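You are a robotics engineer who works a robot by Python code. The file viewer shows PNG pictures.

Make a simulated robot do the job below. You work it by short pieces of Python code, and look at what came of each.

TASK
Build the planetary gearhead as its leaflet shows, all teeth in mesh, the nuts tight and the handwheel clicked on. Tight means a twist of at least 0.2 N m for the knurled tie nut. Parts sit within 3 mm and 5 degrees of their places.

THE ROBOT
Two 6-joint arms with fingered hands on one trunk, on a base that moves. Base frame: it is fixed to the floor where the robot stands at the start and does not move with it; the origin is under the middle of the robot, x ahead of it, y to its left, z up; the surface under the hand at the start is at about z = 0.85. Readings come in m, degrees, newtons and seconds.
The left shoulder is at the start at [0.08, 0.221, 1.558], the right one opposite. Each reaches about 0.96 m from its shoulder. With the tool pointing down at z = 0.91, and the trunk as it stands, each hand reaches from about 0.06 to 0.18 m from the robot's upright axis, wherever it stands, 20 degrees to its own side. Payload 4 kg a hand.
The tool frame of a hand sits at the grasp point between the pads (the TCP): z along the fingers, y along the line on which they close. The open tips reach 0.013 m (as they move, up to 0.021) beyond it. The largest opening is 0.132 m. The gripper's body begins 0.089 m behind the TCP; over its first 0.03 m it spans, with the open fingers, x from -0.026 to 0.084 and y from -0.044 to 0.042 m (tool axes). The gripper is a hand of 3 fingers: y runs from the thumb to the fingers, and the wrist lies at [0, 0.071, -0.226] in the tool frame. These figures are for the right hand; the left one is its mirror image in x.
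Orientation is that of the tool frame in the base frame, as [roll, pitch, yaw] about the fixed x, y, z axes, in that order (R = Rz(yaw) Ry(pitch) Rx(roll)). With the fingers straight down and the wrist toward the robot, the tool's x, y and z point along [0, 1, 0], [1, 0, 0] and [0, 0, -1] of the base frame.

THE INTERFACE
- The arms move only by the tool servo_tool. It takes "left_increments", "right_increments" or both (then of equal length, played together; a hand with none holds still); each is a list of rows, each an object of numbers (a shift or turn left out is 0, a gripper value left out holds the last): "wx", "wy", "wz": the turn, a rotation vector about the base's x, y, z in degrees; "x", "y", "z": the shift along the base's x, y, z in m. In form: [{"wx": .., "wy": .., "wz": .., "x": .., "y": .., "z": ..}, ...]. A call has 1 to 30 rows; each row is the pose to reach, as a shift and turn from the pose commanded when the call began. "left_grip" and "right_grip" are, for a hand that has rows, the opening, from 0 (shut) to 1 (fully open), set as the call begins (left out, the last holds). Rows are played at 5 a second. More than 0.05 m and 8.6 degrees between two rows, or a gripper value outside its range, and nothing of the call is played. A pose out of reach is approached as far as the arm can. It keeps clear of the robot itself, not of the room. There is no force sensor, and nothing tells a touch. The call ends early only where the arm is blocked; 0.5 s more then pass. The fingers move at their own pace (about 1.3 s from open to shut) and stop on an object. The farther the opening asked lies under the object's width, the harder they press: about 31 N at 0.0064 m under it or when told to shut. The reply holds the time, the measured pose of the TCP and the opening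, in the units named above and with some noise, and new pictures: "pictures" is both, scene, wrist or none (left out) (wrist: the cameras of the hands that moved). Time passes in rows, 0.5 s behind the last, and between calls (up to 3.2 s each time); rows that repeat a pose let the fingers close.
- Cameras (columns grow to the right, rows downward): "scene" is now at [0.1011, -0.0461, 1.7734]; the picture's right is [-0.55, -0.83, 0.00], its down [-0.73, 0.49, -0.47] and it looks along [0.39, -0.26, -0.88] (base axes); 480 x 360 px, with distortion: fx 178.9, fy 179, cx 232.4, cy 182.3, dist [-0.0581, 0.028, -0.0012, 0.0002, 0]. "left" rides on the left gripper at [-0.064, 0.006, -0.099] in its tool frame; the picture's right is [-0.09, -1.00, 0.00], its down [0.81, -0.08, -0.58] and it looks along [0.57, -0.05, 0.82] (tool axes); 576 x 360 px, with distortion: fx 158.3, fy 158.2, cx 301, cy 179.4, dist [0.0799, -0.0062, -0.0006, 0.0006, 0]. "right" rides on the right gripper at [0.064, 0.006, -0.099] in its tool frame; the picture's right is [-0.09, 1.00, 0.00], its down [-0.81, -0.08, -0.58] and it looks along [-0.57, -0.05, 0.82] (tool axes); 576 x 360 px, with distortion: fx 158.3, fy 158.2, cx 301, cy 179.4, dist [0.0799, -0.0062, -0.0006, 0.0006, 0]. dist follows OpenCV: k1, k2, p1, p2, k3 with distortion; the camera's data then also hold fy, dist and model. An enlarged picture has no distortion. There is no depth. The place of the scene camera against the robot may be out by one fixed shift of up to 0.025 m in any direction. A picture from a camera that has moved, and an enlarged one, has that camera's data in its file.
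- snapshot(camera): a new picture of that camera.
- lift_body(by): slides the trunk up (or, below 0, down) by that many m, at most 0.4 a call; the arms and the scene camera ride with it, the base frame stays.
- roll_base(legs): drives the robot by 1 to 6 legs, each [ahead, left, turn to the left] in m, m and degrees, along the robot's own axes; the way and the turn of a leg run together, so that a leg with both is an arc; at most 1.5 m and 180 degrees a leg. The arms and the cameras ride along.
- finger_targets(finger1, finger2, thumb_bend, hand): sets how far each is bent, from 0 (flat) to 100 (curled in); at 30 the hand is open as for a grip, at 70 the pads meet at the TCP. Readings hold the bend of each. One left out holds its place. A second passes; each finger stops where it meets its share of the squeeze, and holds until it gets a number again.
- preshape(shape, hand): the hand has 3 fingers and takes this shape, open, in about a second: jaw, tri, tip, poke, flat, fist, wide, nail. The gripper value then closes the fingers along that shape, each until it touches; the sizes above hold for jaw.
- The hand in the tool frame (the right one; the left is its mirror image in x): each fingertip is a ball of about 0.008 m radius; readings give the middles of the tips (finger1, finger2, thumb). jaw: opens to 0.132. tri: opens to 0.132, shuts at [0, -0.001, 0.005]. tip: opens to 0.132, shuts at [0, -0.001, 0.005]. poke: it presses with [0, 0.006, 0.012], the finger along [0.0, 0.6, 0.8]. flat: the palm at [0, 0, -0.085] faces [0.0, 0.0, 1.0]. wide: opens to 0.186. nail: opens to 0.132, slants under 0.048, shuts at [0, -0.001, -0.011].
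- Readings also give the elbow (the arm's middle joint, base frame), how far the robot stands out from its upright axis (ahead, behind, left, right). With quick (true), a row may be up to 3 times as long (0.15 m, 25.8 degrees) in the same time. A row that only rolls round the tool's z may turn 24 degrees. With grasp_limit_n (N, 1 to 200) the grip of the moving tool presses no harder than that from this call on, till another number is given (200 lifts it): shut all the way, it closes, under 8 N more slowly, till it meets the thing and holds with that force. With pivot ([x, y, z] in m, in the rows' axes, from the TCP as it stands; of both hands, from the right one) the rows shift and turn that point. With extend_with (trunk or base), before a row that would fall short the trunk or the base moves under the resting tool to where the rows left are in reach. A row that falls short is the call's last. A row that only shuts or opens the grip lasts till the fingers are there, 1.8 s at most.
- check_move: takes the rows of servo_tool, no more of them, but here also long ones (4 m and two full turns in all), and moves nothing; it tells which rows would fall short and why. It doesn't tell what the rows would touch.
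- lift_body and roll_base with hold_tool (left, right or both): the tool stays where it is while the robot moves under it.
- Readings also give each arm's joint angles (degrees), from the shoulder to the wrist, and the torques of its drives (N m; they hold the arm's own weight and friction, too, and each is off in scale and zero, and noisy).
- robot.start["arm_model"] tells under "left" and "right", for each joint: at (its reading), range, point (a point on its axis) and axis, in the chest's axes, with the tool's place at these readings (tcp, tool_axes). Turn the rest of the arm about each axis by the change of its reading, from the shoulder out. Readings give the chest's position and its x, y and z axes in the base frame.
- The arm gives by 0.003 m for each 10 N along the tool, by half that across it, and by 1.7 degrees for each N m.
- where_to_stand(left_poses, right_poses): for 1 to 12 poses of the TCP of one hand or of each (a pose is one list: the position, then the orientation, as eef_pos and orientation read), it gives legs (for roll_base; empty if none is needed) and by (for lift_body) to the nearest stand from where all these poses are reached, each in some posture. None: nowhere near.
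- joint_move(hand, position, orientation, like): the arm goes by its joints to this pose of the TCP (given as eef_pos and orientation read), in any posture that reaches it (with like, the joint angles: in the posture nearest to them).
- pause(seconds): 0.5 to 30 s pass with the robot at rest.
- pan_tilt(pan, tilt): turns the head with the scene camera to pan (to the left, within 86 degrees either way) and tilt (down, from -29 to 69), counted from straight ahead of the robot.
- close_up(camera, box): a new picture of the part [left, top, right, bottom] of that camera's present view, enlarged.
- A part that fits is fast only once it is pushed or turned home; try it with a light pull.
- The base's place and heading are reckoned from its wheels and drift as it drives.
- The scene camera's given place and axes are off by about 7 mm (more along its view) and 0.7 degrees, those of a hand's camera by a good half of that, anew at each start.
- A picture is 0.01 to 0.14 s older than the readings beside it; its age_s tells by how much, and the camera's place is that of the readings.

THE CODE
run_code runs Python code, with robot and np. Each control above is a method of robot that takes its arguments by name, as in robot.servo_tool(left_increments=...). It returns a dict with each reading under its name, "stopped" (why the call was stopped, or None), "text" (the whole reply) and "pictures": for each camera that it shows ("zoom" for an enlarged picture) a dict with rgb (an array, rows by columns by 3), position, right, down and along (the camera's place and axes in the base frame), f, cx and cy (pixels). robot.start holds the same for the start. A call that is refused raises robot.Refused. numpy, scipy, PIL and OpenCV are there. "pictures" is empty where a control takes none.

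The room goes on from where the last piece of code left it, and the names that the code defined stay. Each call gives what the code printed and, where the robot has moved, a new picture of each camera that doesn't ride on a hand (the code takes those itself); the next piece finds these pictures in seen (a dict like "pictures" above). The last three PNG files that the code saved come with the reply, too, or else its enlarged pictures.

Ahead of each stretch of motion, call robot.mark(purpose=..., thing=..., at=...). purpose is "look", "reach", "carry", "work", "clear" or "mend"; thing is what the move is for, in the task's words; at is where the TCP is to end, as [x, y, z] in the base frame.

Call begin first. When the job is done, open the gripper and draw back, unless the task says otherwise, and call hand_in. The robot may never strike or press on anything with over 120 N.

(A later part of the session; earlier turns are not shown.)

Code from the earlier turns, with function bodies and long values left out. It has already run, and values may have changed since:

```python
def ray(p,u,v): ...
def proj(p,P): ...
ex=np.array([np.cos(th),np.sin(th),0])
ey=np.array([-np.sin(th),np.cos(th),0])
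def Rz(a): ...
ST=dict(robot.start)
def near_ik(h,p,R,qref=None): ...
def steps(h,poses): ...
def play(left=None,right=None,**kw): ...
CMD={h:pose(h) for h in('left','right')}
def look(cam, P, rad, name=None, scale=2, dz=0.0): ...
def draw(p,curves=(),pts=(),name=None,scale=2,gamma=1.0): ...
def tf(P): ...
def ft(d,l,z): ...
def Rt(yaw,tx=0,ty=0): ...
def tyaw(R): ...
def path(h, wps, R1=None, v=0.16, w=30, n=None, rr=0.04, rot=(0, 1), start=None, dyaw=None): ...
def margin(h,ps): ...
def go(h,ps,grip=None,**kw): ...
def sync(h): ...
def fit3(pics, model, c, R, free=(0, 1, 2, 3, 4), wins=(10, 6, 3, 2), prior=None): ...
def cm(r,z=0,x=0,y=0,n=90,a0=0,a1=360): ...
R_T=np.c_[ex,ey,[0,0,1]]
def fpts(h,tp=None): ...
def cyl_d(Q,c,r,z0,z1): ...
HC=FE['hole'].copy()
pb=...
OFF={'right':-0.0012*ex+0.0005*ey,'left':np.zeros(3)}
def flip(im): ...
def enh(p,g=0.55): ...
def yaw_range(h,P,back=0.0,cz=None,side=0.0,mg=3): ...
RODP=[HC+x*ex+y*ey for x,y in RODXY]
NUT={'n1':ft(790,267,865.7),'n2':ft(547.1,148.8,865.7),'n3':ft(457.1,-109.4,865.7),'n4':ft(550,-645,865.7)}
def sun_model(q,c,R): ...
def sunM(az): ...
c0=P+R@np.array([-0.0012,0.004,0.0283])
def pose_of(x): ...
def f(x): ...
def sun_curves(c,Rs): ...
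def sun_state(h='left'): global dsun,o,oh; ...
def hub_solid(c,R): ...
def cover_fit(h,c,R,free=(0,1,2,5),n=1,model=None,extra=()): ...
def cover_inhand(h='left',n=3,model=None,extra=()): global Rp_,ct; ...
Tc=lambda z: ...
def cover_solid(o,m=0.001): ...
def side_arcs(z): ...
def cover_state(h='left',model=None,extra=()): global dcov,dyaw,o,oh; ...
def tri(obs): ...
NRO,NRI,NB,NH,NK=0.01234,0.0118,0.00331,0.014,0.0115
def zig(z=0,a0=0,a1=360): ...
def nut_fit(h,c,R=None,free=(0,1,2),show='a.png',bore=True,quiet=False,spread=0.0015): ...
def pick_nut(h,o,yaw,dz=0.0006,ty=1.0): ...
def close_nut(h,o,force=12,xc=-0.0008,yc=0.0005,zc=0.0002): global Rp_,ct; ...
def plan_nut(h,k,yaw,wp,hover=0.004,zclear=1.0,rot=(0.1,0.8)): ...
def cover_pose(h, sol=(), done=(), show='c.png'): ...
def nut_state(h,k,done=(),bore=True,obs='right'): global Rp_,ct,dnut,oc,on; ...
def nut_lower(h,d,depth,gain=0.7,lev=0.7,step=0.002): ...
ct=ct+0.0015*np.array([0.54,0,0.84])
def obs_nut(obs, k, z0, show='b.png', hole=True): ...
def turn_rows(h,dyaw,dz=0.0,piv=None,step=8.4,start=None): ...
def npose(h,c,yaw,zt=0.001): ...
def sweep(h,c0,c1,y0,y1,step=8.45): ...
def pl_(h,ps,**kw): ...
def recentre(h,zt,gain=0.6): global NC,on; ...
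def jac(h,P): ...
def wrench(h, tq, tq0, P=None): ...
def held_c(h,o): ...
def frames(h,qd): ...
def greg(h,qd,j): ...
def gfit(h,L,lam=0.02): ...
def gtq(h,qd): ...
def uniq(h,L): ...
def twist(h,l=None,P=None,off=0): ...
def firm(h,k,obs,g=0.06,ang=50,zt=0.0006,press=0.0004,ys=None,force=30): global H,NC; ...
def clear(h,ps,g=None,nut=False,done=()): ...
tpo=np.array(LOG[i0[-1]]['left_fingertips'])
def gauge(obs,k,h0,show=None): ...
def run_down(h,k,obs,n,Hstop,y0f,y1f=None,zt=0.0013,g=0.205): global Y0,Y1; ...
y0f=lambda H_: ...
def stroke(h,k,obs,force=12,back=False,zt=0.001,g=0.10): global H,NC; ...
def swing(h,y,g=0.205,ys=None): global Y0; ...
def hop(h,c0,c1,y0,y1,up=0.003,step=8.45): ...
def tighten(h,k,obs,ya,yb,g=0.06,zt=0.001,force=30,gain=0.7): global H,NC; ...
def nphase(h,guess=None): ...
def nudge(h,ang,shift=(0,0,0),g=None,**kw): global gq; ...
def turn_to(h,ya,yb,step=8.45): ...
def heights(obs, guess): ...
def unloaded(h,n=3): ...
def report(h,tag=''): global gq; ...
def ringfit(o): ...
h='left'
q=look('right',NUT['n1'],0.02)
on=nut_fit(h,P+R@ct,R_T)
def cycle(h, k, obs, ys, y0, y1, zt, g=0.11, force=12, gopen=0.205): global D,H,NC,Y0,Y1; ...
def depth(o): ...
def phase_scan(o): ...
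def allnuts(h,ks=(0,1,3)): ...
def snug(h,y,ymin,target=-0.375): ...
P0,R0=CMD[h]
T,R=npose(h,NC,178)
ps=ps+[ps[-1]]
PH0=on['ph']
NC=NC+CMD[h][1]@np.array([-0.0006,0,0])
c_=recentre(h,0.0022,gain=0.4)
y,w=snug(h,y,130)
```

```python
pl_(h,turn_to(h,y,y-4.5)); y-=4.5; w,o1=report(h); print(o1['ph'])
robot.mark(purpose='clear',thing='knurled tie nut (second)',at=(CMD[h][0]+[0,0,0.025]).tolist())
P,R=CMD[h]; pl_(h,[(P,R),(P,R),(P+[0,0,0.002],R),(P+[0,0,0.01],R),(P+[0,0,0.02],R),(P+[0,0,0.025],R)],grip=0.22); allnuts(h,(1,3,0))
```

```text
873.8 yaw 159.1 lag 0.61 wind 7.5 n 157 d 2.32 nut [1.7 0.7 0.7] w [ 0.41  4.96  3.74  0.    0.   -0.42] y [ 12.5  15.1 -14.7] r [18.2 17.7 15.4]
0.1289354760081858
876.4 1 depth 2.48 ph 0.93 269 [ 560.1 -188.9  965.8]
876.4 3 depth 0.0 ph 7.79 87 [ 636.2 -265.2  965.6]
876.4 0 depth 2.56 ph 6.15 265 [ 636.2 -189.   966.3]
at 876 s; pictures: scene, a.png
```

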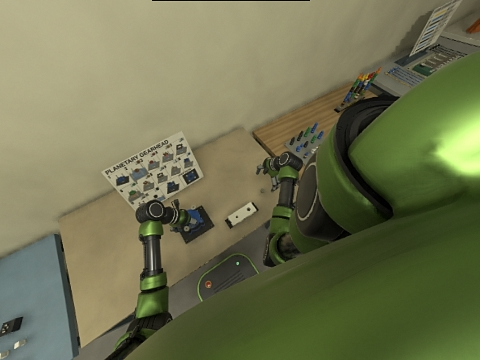

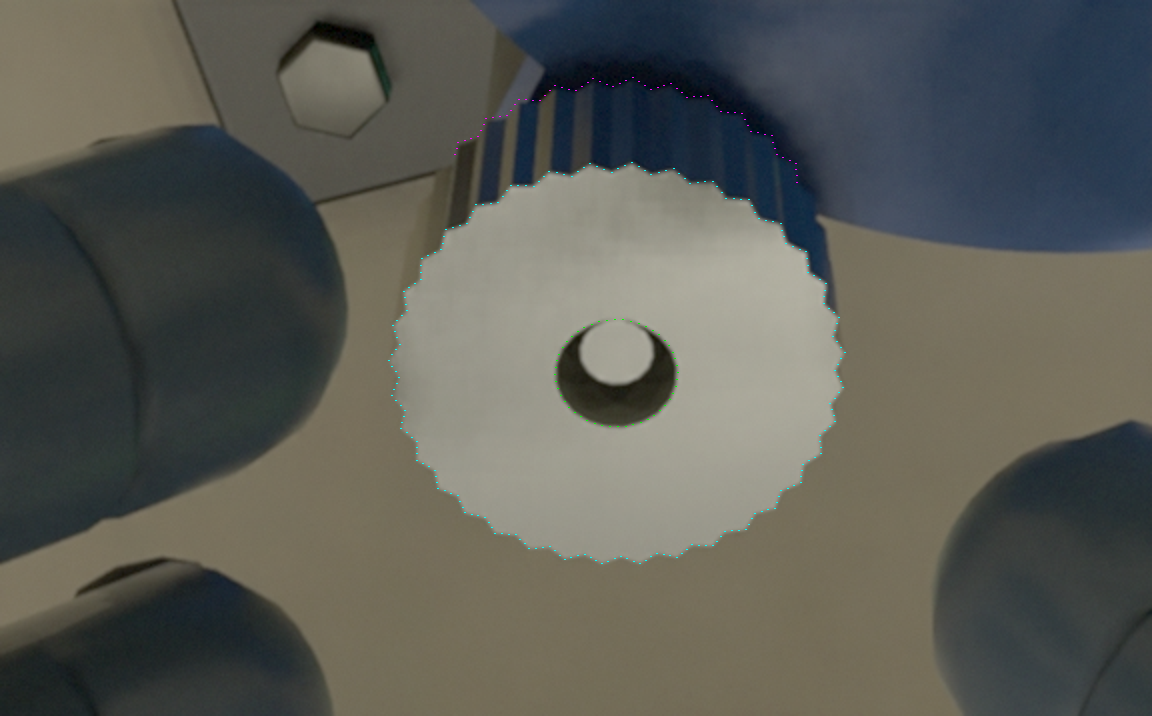

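```python
for k in (0,3):
    o_=nut_fit(h,RODP[k]+[0.0,0,0.0687],R_T,spread=0.002,quiet=True,show='a.png' if k==0 else 'c.png'); print(k,o_['ph'],o_['n'],phase_scan(o_))
q=look('right',ft(476.2,25,865),0.03); flip(draw(enh(q,0.55),scale=3)).save('b.png')
HW=ft(476.2,25,873); print(yaw_range('left',HW),yaw_range('left',HW+[0,0,0.1]),yaw_range('left',HC+[0,0,0.095]),yaw_range('left',HC+[0,0,0.125]))
```

```text
0 6.145832456033414 266 [(0, 6.3, 1876), (60, 6.1, 1261), (120, 6.1, 955), (180, 6.2, 1004), (240, 6.1, 1654), (300, 6.1, 2069)]
Traceback (most recent call last):
  File "code281", line 2, in <module>
    o_=nut_fit(h,RODP[k]+[0.0,0,0.0687],R_T,spread=0.002,quiet=True,show='a.png' if k==0 else 'c.png'); print(k,o_['ph'],o_['n'],phase_scan(o_))
                                                                                                                                 ~~~~~~~~~~^^^^
  File "code272", line 6, in phase_scan
    m=(np.degrees(a)>=a0)&(np.degrees(a)<a0+60); z=(s[m]*np.exp(36j*a[m])).sum(); out.append((a0,round(float(np.degrees(np.angle(z))/36%10),1),int(abs(z))))
                                                                                                                                               ~~~^^^^^^^^
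ValueError: cannot convert float NaN to integer
at 876 s; pictures: a.png, c.png
```

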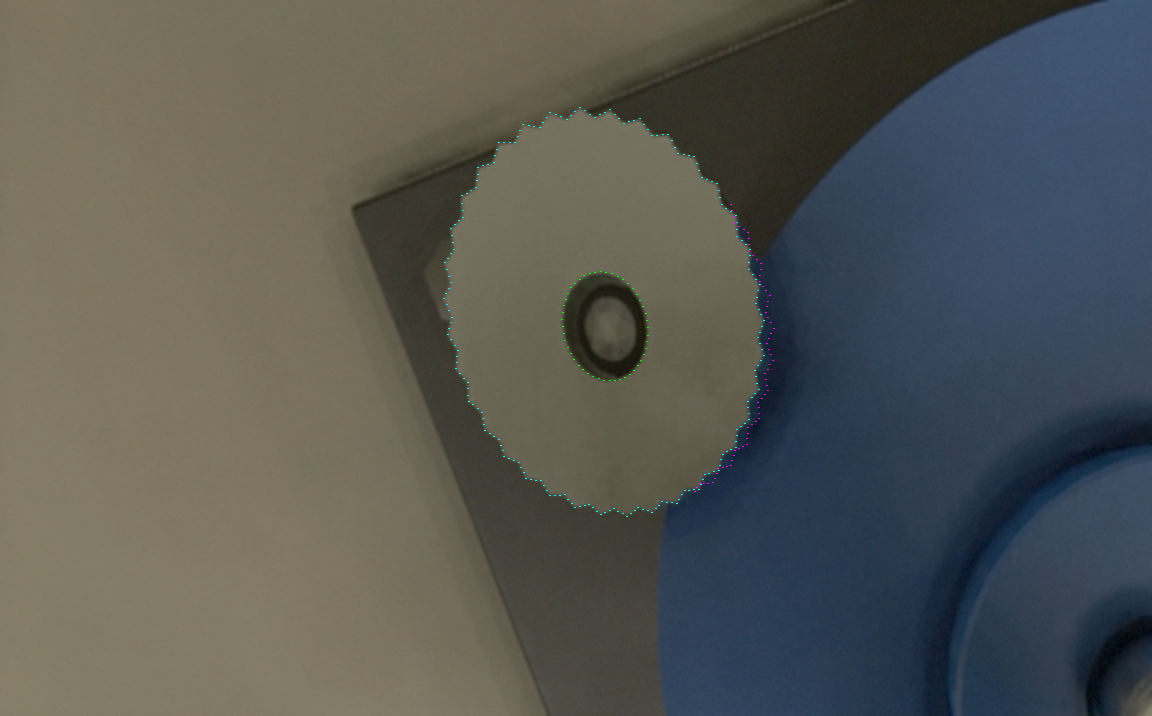

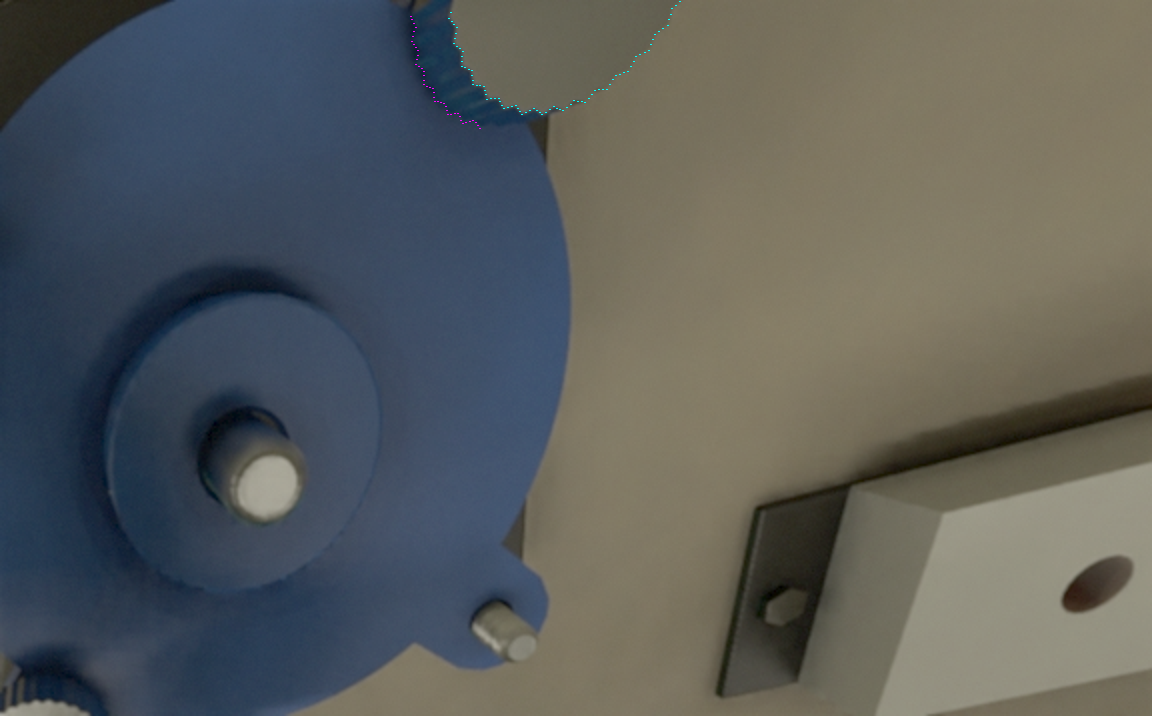

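```python
q=look('right',ft(476.2,25,865),0.03); flip(draw(enh(q,0.55),scale=3)).crop((464,237,1264,837)).save('b.png')
HW=ft(476.2,25,873); print(yaw_range('left',HW),yaw_range('left',HW+[0,0,0.1]),yaw_range('left',HC+[0,0,0.095]),yaw_range('left',HC+[0,0,0.125]))
q=look('scene',HW,0.04); draw(enh(q,0.6),name='a.png')
q=look('scene',ft(860,-330,950),0.09); draw(q,name='c.png')
```

```text
[(-81, 129), (138, 129)] [(-78, 93), (171, 96)] [(-114, 96), (129, 96)] [(-114, 90), (135, 90)]
at 876 s; pictures: b.png, a.png, c.png
```

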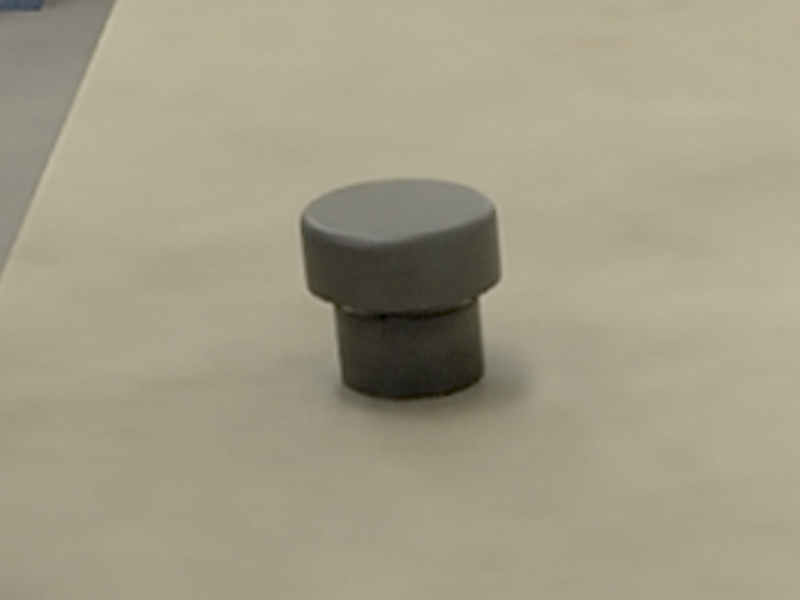

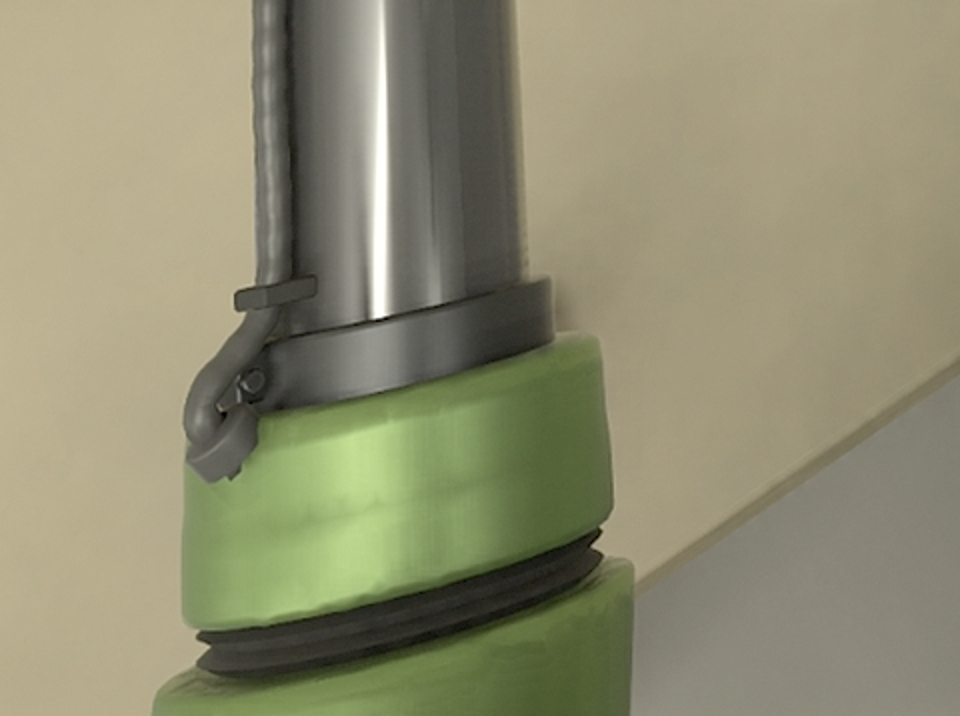

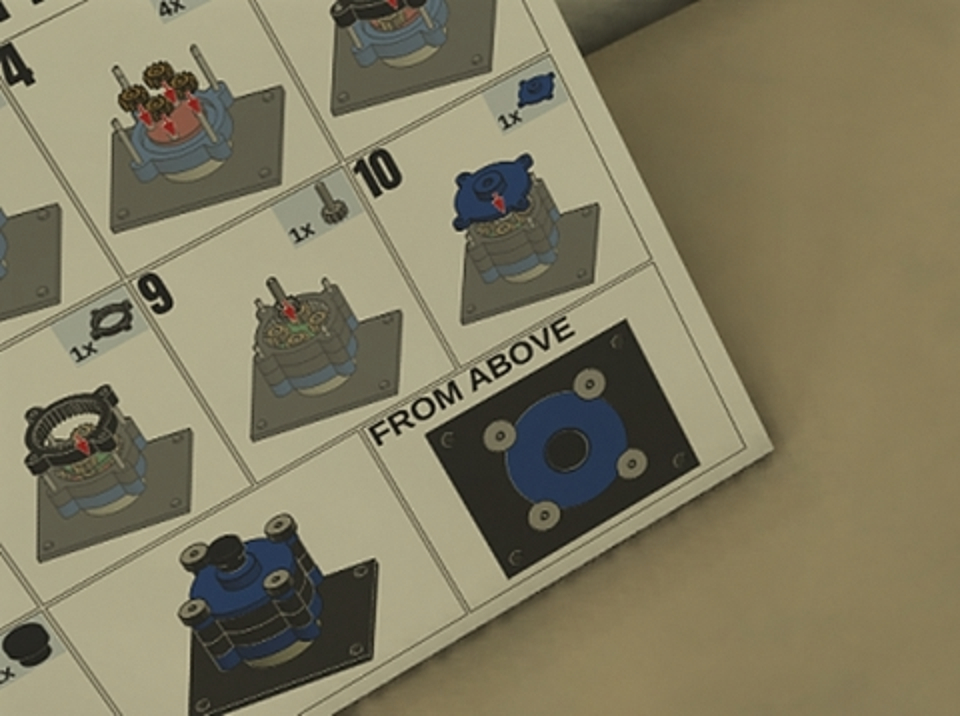

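```python
sync('left'); sync('right'); Pl,_=CMD['left']; TL=HW+[0,0,0.095]
pl=path('left',[Pl+[0,0,0.014],TL+[0,0,0.03]-0.09*ey,TL],Rt(258),n=22,rr=0.03,rot=(0.05,0.97)); pl=pl+[pl[-1]]
clear('left',pl,tpo,done=(0,1,3)); print([round(float(near_ik('left',p,R_)[1])) for p,R_ in pl])
TR=NUT['n4']+[0,0,0.032]
for yw in (-20,-5,10):
    pr=path('right',[TR+[0,0,0.035],TR],Rt(yw,-1.5,0),n=22,rot=(0.0,1.0)); pr=pr+[pr[-1]]; print(yw,margin('right',pr),steps('right',pr),[round(float(near_ik('right',p,R_)[1])) for p,R_ in pr])
print(tf(CMD['right'][0]),tf(NUT['n4']))
o=nut_fit('right',NUT['n4'],R_T,spread=0.003)
```

```text
23 shaft 34.3 hub 28.3 rods [np.float64(42.1), np.float64(14.7), np.float64(43.3), np.float64(79.9)] body 26.3 wheel 79.9 leaf 248.5 (16.5, 3.7) (np.float64(0.015156397429195103), np.float64(6.554130638620136))
[18, 17, 17, 18, 21, 24, 28, 30, 28, 26, 24, 23, 22, 22, 22, 22, 23, 23, 20, 20, 21, 22, 22]
-20 (15.3, 3.9) (np.float64(0.0050100370348058415), np.float64(3.9646141223827707)) [40, 39, 39, 38, 36, 35, 33, 32, 30, 28, 27, 25, 24, 22, 21, 19, 18, 17, 16, 16, 15, 15, 15]
-5 (8.3, 4.6) (np.float64(0.0050100370348058415), np.float64(4.871646447228975)) [40, 39, 38, 37, 35, 33, 31, 29, 26, 24, 22, 20, 18, 16, 14, 13, 11, 10, 9, 9, 8, 8, 8]
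10 (2.6, 5.3) (np.float64(0.0050100370348058415), np.float64(5.779233384237524)) [40, 39, 38, 36, 34, 31, 28, 26, 23, 20, 18, 15, 13, 11, 9, 7, 5, 4, 3, 3, 3, 3, 3]
[ 550.46 -644.95  980.35] [ 551.52 -645.53  865.7 ]
nut [551.68, -645.29, 866.16] tilt(d,l) [0. 0.] yaw 4.62 n 321/330 rms 0.34 | in tool [  9.35  -2.47 113.79] axis [-4.48  0.65]
tip r 64.4 z 108.0; tip r 63.0 z 108.9; tip r 61.6 z 109.4;
at 876 s; pictures: a.png
```

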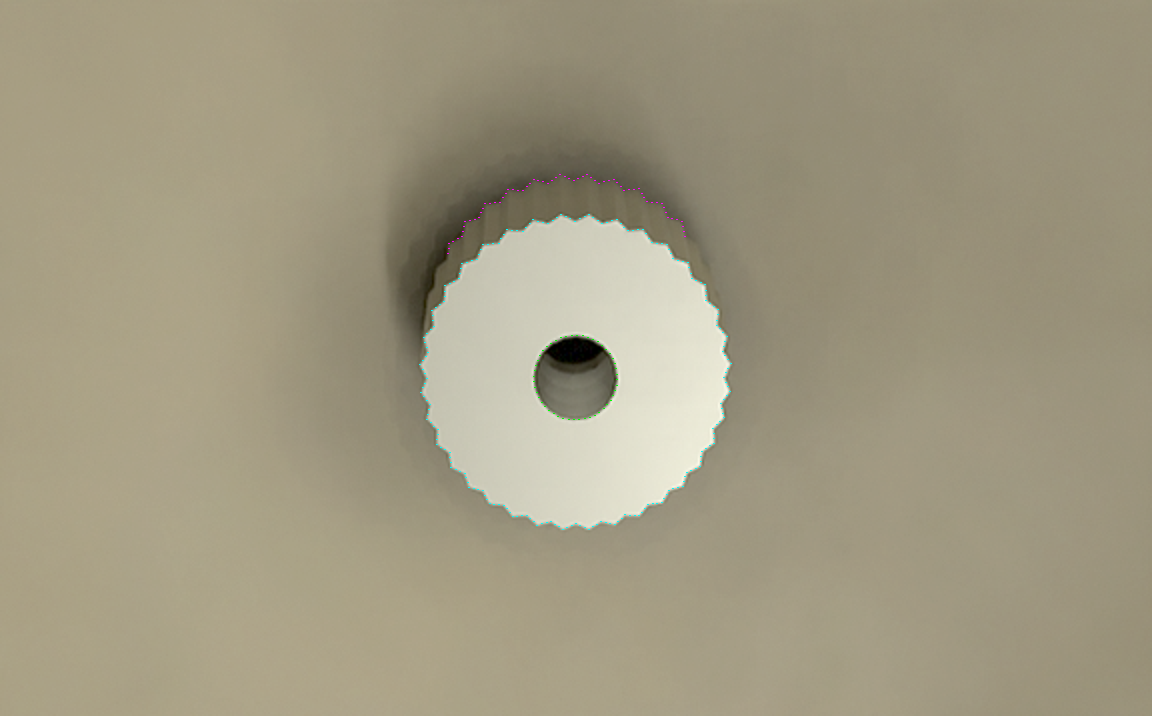

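```python
TR=o['c']+[0,0,0.032]; pr=path('right',[TR+[0,0,0.035],TR],Rt(-10,-1.5,0),n=22,rot=(0.0,1.0)); pr=pr+[pr[-1]]
robot.mark(purpose='reach',thing='knurled tie nut (fourth)',at=TR.tolist())
play(left=pl,right=pr,left_grip=0.36,right_grip=0.26); h='right'
o=nut_fit('right',o['c'],R_T,spread=0.002)
q=look('left',HC+[0,0,0.06],0.07); flip(draw(enh(q,0.55),scale=3)).save('b.png')
```

```text
left t 881.3 pos [ 0.4584 -0.1324  0.9691] ori [-179.8, 0.0, -120.9] err mm [ 0.  -1.   1.1] deg [-0.1  -0.17  0.1 ] open 0.0466
right t 881.3 pos [ 0.3107 -0.7907  0.899 ] ori [178.6, 0.1, -29.3] err mm [-0.8 -1.   0.8] deg [ 0.14  0.04 -0.3 ] open 0.0336
nut [550.6, -646.38, 866.34] tilt(d,l) [0. 0.] yaw 4.60 n 315/330 rms 0.32 | in tool [-0.57 -0.43 33.15] axis [-0.07  1.34]
tip r 28.7 z 28.1; tip r 27.5 z 29.2; tip r 25.9 z 28.0;
at 881 s; pictures: scene, a.png, b.png
```

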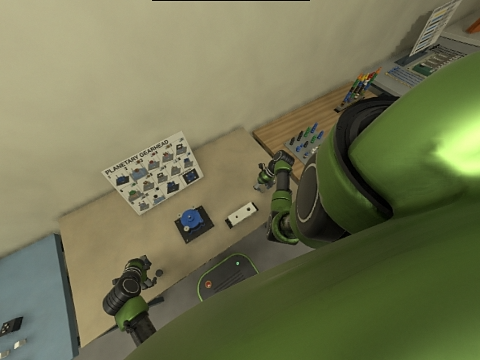

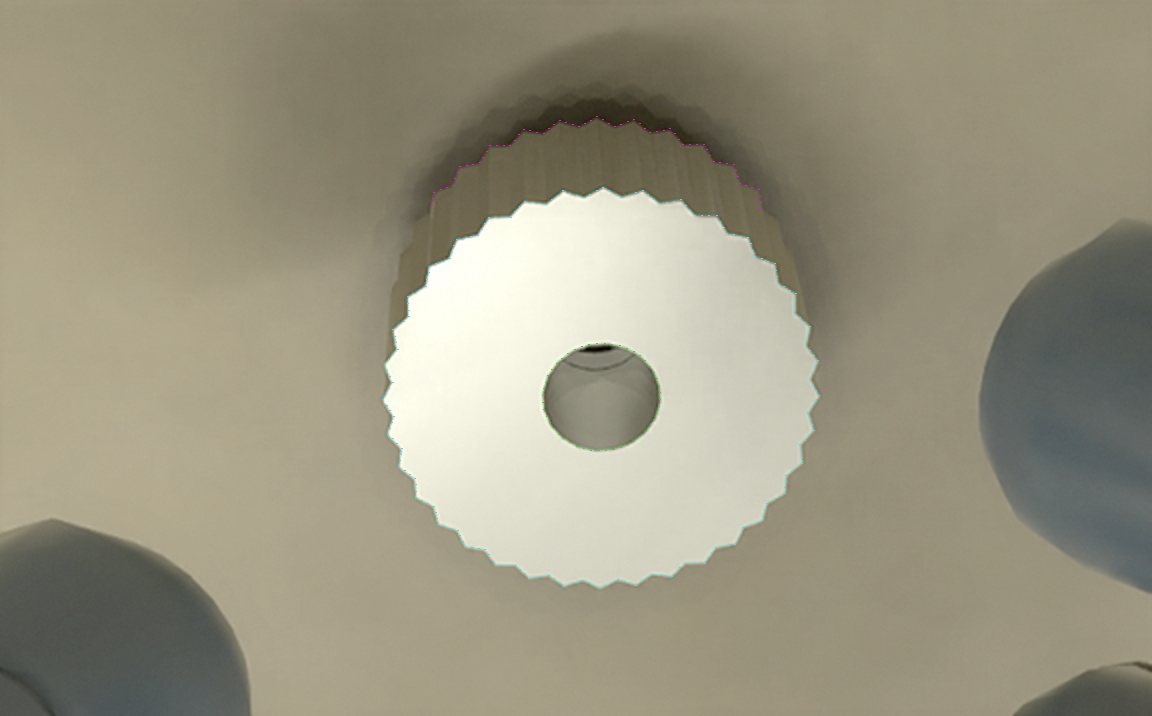

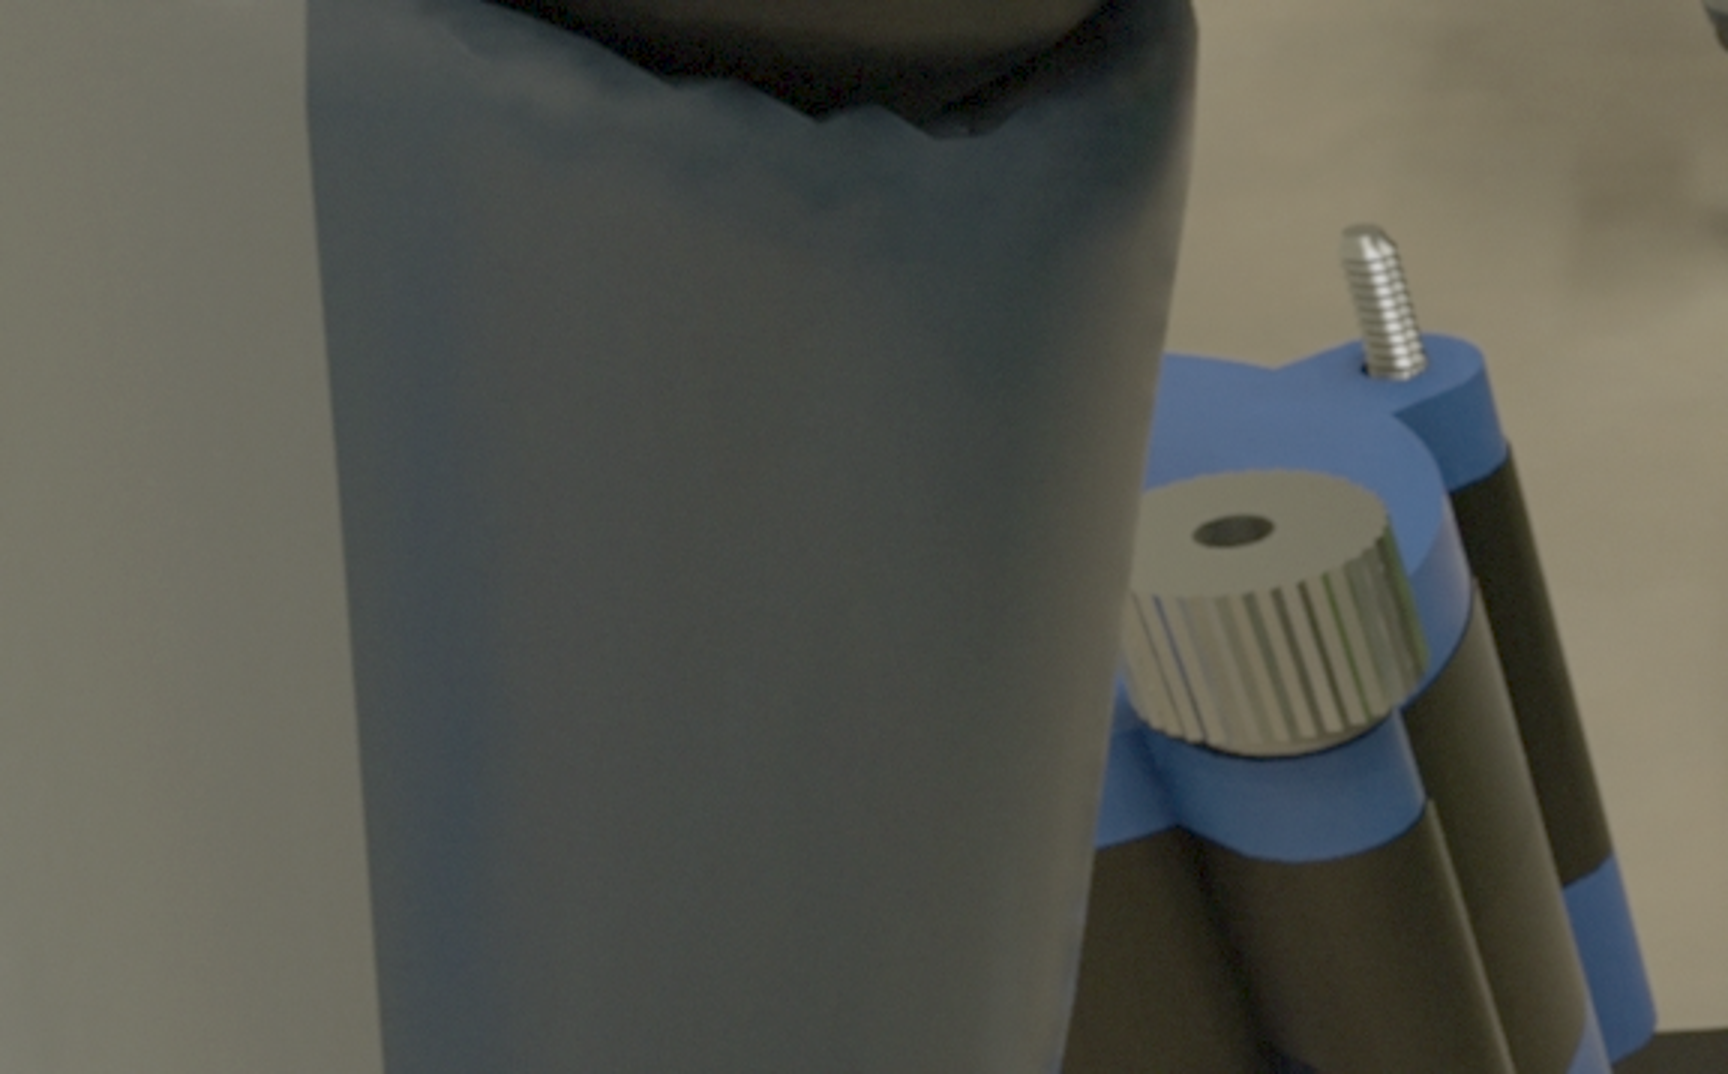

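```python
o=pick_nut('right',o,-8,dz=0.001)
```

```text
rows 6 margin (10.7, 2.1) step [0.009 0.974]
right t 882.8 pos [ 0.3108 -0.7915  0.866 ] ori [178.7, 0.1, -26.7] err mm [ 0.5 -1.4 -1.3] deg [ 0.22 -0.    0.3 ] open 0.0349
nut [551.72, -646.33, 865.93] tilt(d,l) [0. 0.] yaw 4.70 n 308/330 rms 0.30 | in tool [ 0.32 -0.03  0.23] axis [-0.19  1.27]
tip r 28.6 z -4.8; tip r 28.5 z -3.7; tip r 25.9 z -4.2;
at 883 s; pictures: scene, a.png
```

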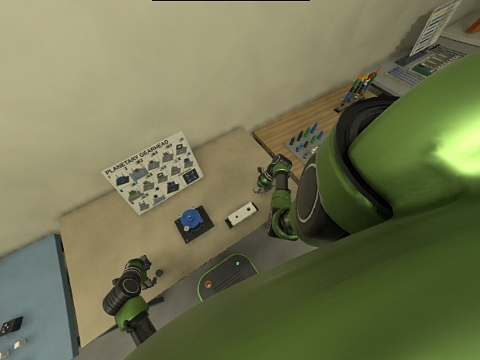

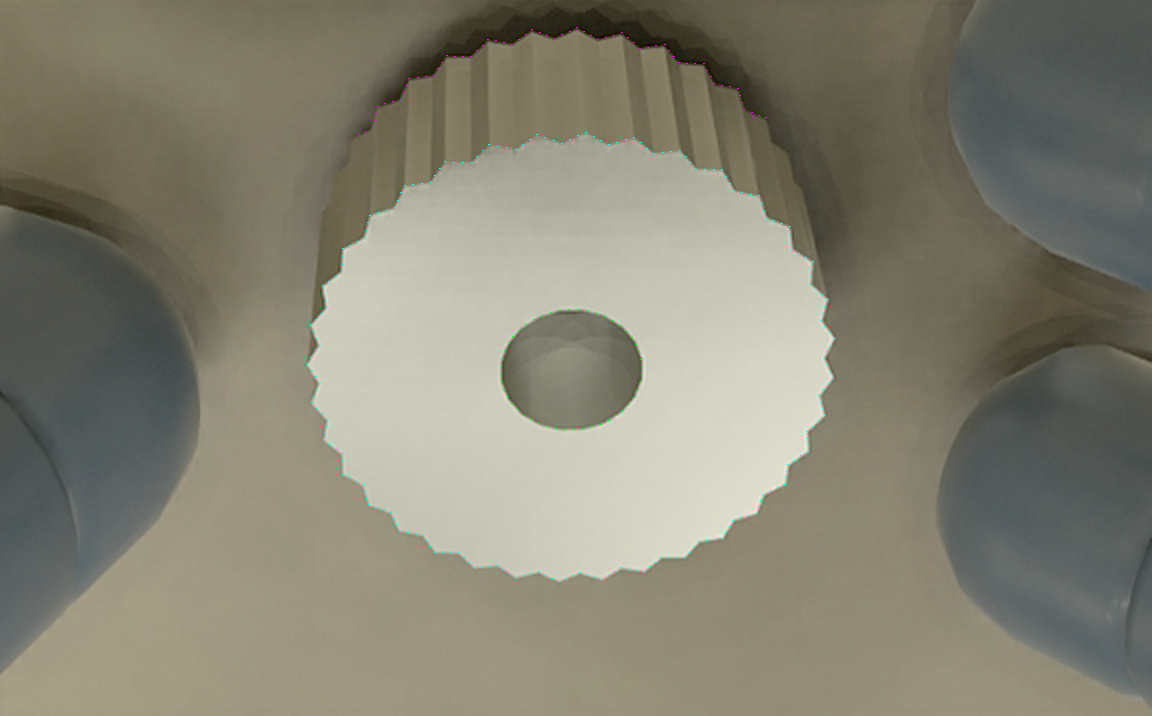

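```python
o=close_nut('right',o,xc=0.0002,yc=0.0002,zc=0.0005); print(ST['right_fingertips'],ct)
ps=plan_nut('right',2,46,[np.r_[CMD['right'][0][:2],0.94],ft(558,-400,1006)],zclear=1.003,rot=(0.25,0.9))
print([ (tf(p).round(0).tolist(),round(tyaw(R_)%360),round(float(near_ik(h,p,R_)[1]))) for p,R_ in ps])
F,rr=fpts('right',tpo*[-1,1,1])
for z in (0.9713,0.9675):
    print(z,[(y_,round(1e3*float((cyl_d(p+F@R_.T,HC,0.018,0.9,0.967)-rr).min()),1),round(float(near_ik(h,p,R_)[1]))) for y_ in range(-50,56,10) for p,R_ in [npose('right',np.r_[RODP[2][:2],z],y_)]])
```

```text
rows 4 margin (14.4, 0.3) step [0. 0.]
right t 884.8 pos [ 0.3111 -0.7893  0.8646] ori [178.7, 0.1, -26.7] err mm [ 0.6  0.7 -2.9] deg [ 0.22 -0.    0.3 ] open 0.0156
nut [550.88, -647.11, 865.75] tilt(d,l) [ 1.28 -1.1 ] yaw 14.41 n 237/297 rms 0.32 | in tool [ 0.55  2.43 -0.31] axis [1.29 2.19]
tip r 17.9 z -5.1; tip r 18.6 z -5.2; tip r 18.8 z -4.4; 
[[0.0114, 0.0163, 0.0056], [-0.0119, 0.0162, 0.0051], [0.0001, -0.0165, 0.0034]] [ 0.0005458   0.00242668 -0.00030793]
19 shaft 32.1 hub 20.7 rods/nuts [np.float64(78.0), np.float64(42.9), np.float64(36.8)] body 13.5 leaf 259.0 (-2.9, 6.7) (np.float64(0.03531030140668014), np.float64(6.126475790874597))
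[([551.0, -645.0, 869.0], 352, 14), ([551.0, -645.0, 881.0], 352, 12), ([551.0, -645.0, 901.0], 352, 9), ([551.0, -645.0, 928.0], 352, 5), ([552.0, -619.0, 947.0], 352, 3), ([553.0, -585.0, 956.0], 355, 3), ([554.0, -551.0, 966.0], 1, 1), ([555.0, -517.0, 975.0], 7, 0), ([556.0, -482.0, 984.0], 13, -1), ([557.0, -448.0, 993.0], 19, -2), ([558.0, -414.0, 1002.0], 25, -3), ([558.0, -379.0, 1005.0], 31, -3), ([557.0, -344.0, 1005.0], 37, -2), ([557.0, -310.0, 1004.0], 43, -2), ([557.0, -282.0, 1003.0], 46, -1), ([557.0, -265.0, 996.0], 46, 2), ([557.0, -261.0, 985.0], 46, 4), ([557.0, -261.0, 981.0], 46, 4), ([557.0, -261.0, 981.0], 46, 4)]
0.9713 [(-50, 1.7, 8), (-40, 1.5, 21), (-30, 2.7, 34), (-20, 5.2, 39), (-10, 8.8, 38), (0, 13.2, 32), (10, 17.8, 26), (20, 22.3, 19), (30, 26.4, 13), (40, 24.2, 8), (50, 19.9, 2)]
0.9675 [(-50, -0.9, 8), (-40, -1.1, 22), (-30, 0.2, 34), (-20, 3.2, 40), (-10, 7.3, 39), (0, 12.2, 32), (10, 17.3, 26), (20, 22.1, 20), (30, 26.4, 14), (40, 24.2, 8), (50, 19.9, 3)]
at 885 s; pictures: scene, a.png
```

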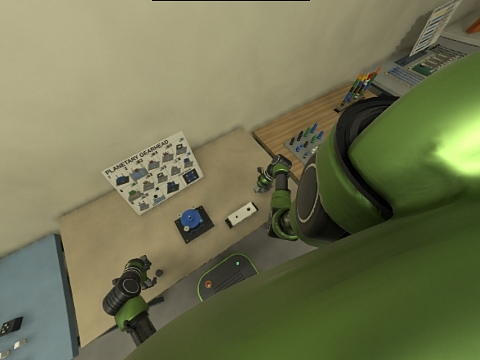

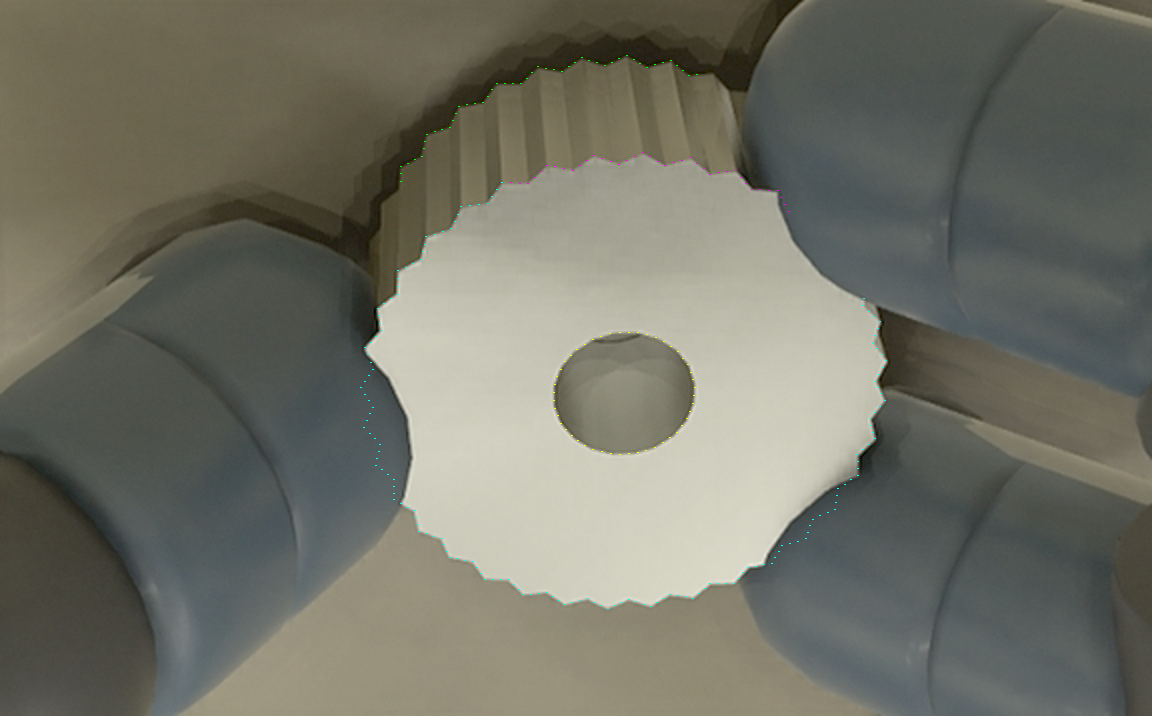

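```python
ps=plan_nut('right',2,45,[np.r_[CMD['right'][0][:2],0.915],ft(558,-380,992)],zclear=0.996,rot=(0.38,0.96))
print([ (tf(p).round(0).tolist(),round(tyaw(R_)%360),round(float(near_ik(h,p,R_)[1]))) for p,R_ in ps])
if margin(h,ps)[0]>1.5 and steps(h,ps)[1]<8.5:
    robot.mark(purpose='carry',thing='knurled tie nut (fourth) to its tie rod',at=ps[-1][0].tolist())
    go('right',ps); nut_state('right',2,done=(0,1,3),obs='left')
```

```text
18 shaft 32.4 hub 20.9 rods/nuts [np.float64(78.3), np.float64(42.5), np.float64(37.0)] body 13.5 leaf 258.5 (2.3, 6.7) (np.float64(0.035065149932162754), np.float64(7.134599841945517))
[([551.0, -645.0, 870.0], 352, 14), ([551.0, -645.0, 882.0], 352, 12), ([551.0, -644.0, 902.0], 352, 9), ([551.0, -624.0, 921.0], 352, 7), ([552.0, -590.0, 931.0], 352, 7), ([553.0, -557.0, 941.0], 352, 9), ([554.0, -523.0, 950.0], 352, 10), ([555.0, -489.0, 960.0], 360, 8), ([556.0, -456.0, 970.0], 7, 7), ([557.0, -422.0, 980.0], 14, 5), ([558.0, -388.0, 989.0], 21, 4), ([558.0, -354.0, 993.0], 28, 3), ([557.0, -319.0, 994.0], 35, 3), ([557.0, -290.0, 995.0], 41, 2), ([557.0, -269.0, 994.0], 45, 2), ([557.0, -261.0, 985.0], 45, 4), ([557.0, -261.0, 981.0], 45, 5), ([557.0, -261.0, 981.0], 45, 5)]
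rows 18 margin (2.3, 6.7) step [0.035 7.135]
right t 889.4 pos [ 0.4421 -0.4273  0.9816] ori [177.7, -1.6, 26.0] err mm [0.8 0.8 0.5] deg [ 0.04 -0.33 -0.03] open 0.0146
nut [559.22, -260.9, 981.56] tilt(d,l) [0.18 0.66] yaw 77.02 n 221/292 rms 0.34 | in tool [ 0.82  2.35 -0.14] axis [2.22 1.94]
tip r 17.8 z -4.9; tip r 18.3 z -4.6; tip r 18.7 z -4.2; 
cover [597.45, -224.85, 951.47] tilt(d,l) [0. 0.] yaw 0.00 n 136/205 rms 0.28
nut bottom - rod top [-0.09  1.98  5.49] nut top over cover 30.09 hand yaw 45.1 cmd [ 556.61 -261.12  981.09] [0.48, 6.26, -0.6, 6.79, 0.21, -0.14, -0.24]
at 889 s; pictures: scene, a.png, c.png, b.png
```

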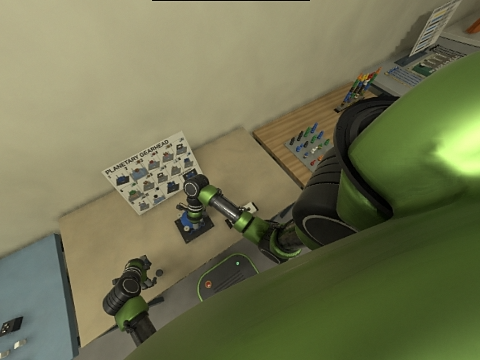

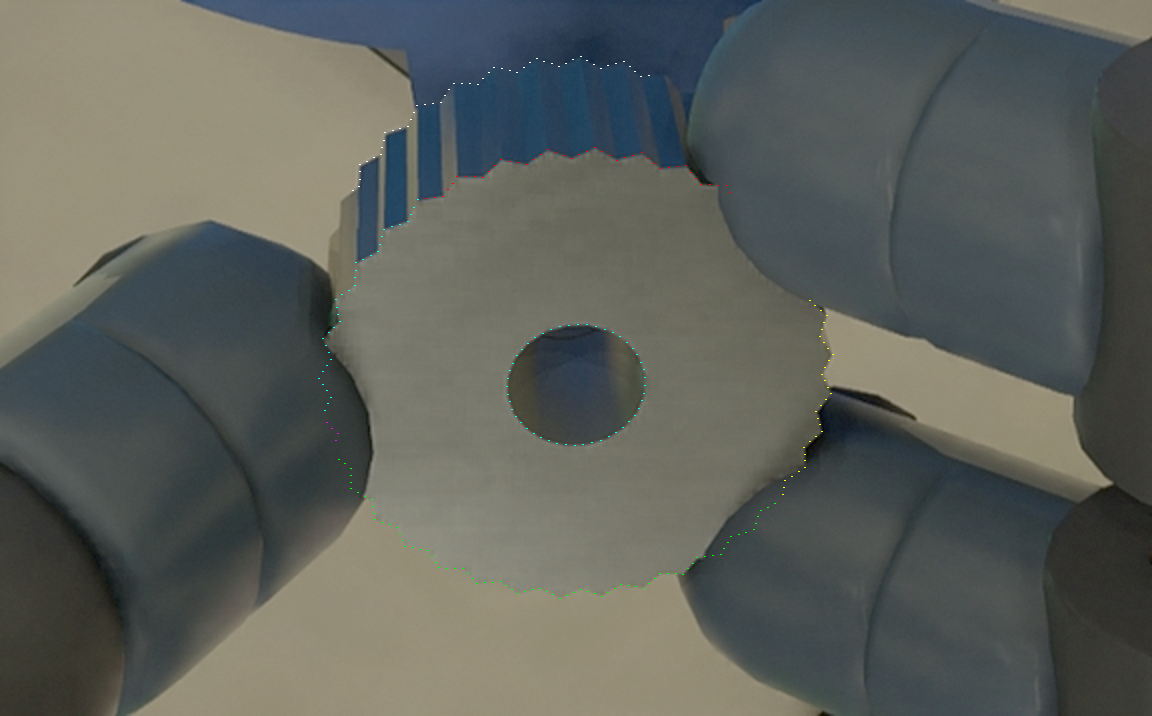

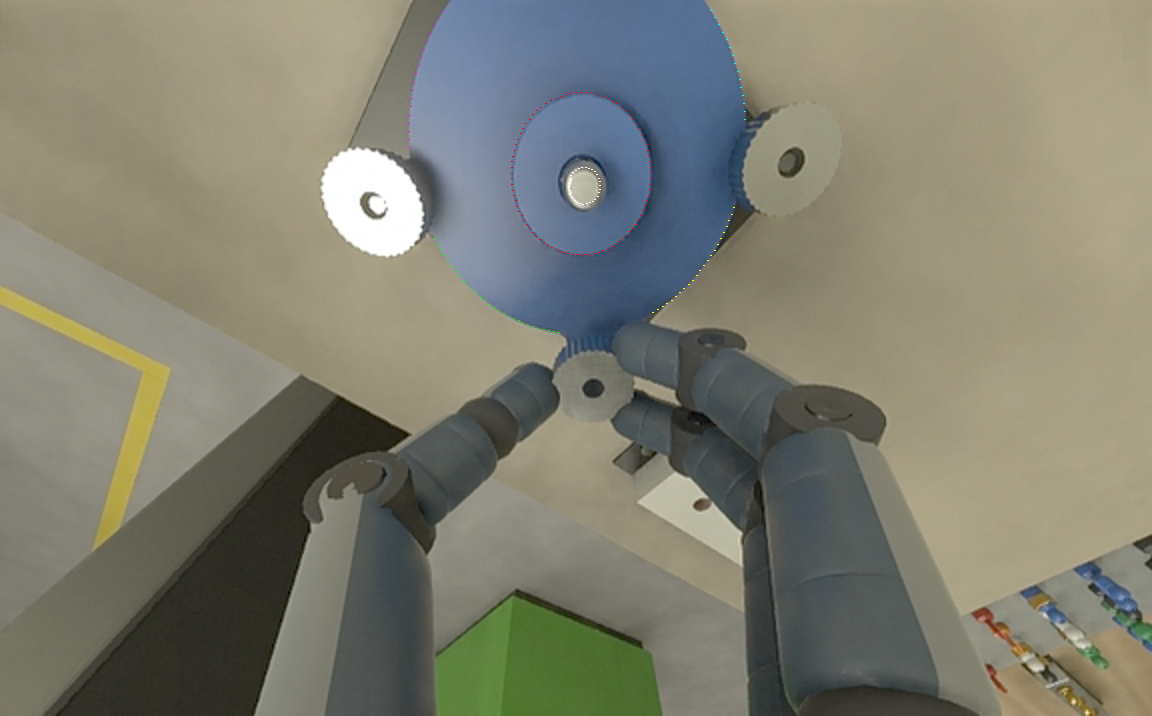

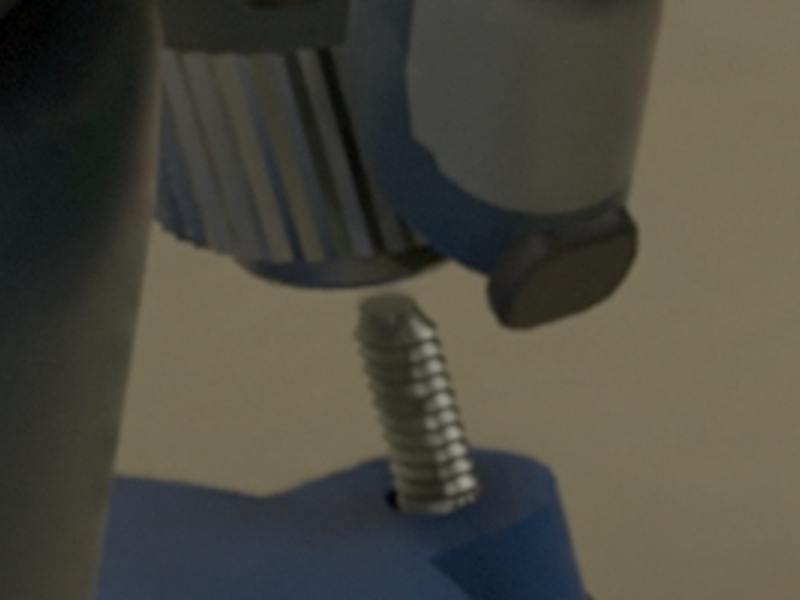

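```python
est=[]
for k in (1,3):
    o_=nut_fit('right',RODP[k]+OFF['right']+[0,0,0.0695],R_T,spread=0.002,quiet=True,show=None); e=o_['c']+RODP[2]-RODP[k]-[0,0,0.0024]; est.append(e); print(k,'ph %.2f'%o_['ph'],o_['n'],tf(e).round(2))
nb=on['c']-NH*on['R'][:,2]; print('nut bottom',tf(nb).round(2),'nut - rod',tf(nb-np.mean(est,0)).round(2))
q=look('left',RODP[2]+[0,0,0.068],0.02); qq=enh(q,0.5)
v=q['position']-RODP[2]; a=np.degrees(np.arctan2(v@ey,v@ex)); Rv=Rz(np.radians(a))@R_T
def vfit(M,c,rng=0.004):
    best=None
    for dy in np.arange(-rng,rng+1e-4,0.001):
        for dz in np.arange(-rng,rng+1e-4,0.001):
            try: f=fit3([qq],M,c+dy*Rv[:,1]+[0,0,dz],Rv,free=(1,2),wins=(5,3,2))
            except Exception: continue
            if best is None or f['n']>best['n']: best=f
    return best
ln=lambda r,z0,z1,s:np.c_[np.zeros(12),np.full(12,s*r),np.linspace(z0,z1,12)]
fr=vfit([(cm(0.002,0,n=20,a0=100,a1=260),0),(ln(0.0029,-0.002,-0.0095,1),0),(ln(0.0029,-0.002,-0.0095,-1),0)],RODP[2]+[0,0,0.0665],0.003)
fn=vfit([(cm(0.0085,0,n=40,a0=-75,a1=60),0),(cm(0.0122,0.003,n=40,a0=-85,a1=-20),0)],nb,0.003)
print(a,fr['n'],fn['n'],(Rv.T@(fn['c']-fr['c'])*1e3).round(2),'predicted',(Rv.T@(nb-np.mean(est,0))*1e3).round(2))
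flip(draw(qq,fr['curves']+fn['curves'],scale=3)).crop((464,237,1264,837)).save('b.png')
```

```text
1 ph 0.96 306 [ 558.83 -263.43  964.26]
3 ph 7.58 261 [ 558.6  -263.37  963.79]
nut bottom [ 559.17 -261.06  967.56] nut - rod [0.46 2.34 3.53]
102.28837832441074 29 54 [-20.25  -6.31  -3.5 ] predicted [ 2.19 -0.95  3.53]
at 889 s; pictures: b.png
```

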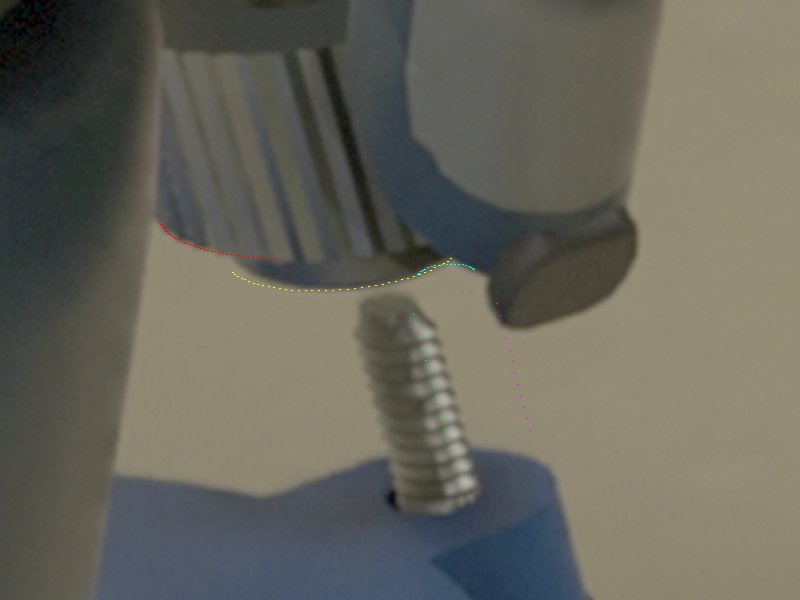

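```python
Hh,W=qq['rgb'].shape[:2]
un=lambda x,y_:np.array([W-(x+464)/3-0.5,Hh-(y_+237)/3-0.5])
def lat(uv,x0):
    d=ray(qq,uv); d=d[1] if isinstance(d,tuple) else d; d=np.ravel(d); o_=qq['position']; t=((x0-o_)@Rv[:,0])/(d@Rv[:,0]); return Rv.T@(o_+t*d-RODP[2])*1e3
print([lat(un(*p_),RODP[2]).round(2) for p_ in ((388,303),(396,325),(437,490))])
uv=proj(qq,fn['c'][None])[0]; print(lat(uv,RODP[2]+0.002*Rv[:,0]).round(2),(W-uv[0]-0.5)*3-464,(Hh-uv[1]-0.5)*3-237)
c0=RODP[2]+Rv@(lat(un(388,303),RODP[2])*1e-3); pb=c0+nb-np.mean(est,0)
flip(draw(qq,[c0+cm(0.002,0,n=20)@Rv.T,pb+cm(0.0085,0,n=60)@Rv.T,pb+cm(0.0123,0.003,n=80)@Rv.T,pb+cm(0.0123,0.014,n=80)@Rv.T],scale=3)).crop((464,137,1264,837)).save('b.png')
```

```text
Traceback (most recent call last):
  File "code289", line 5, in <module>
    print([lat(un(*p_),RODP[2]).round(2) for p_ in ((388,303),(396,325),(437,490))])
           ~~~^^^^^^^^^^^^^^^^^
  File "code289", line 4, in lat
    d=ray(qq,uv); d=d[1] if isinstance(d,tuple) else d; d=np.ravel(d); o_=qq['position']; t=((x0-o_)@Rv[:,0])/(d@Rv[:,0]); return Rv.T@(o_+t*d-RODP[2])*1e3
TypeError: ray() missing 1 required positional argument: 'v'
at 889 s; pictures: none, as the robot has not moved
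```

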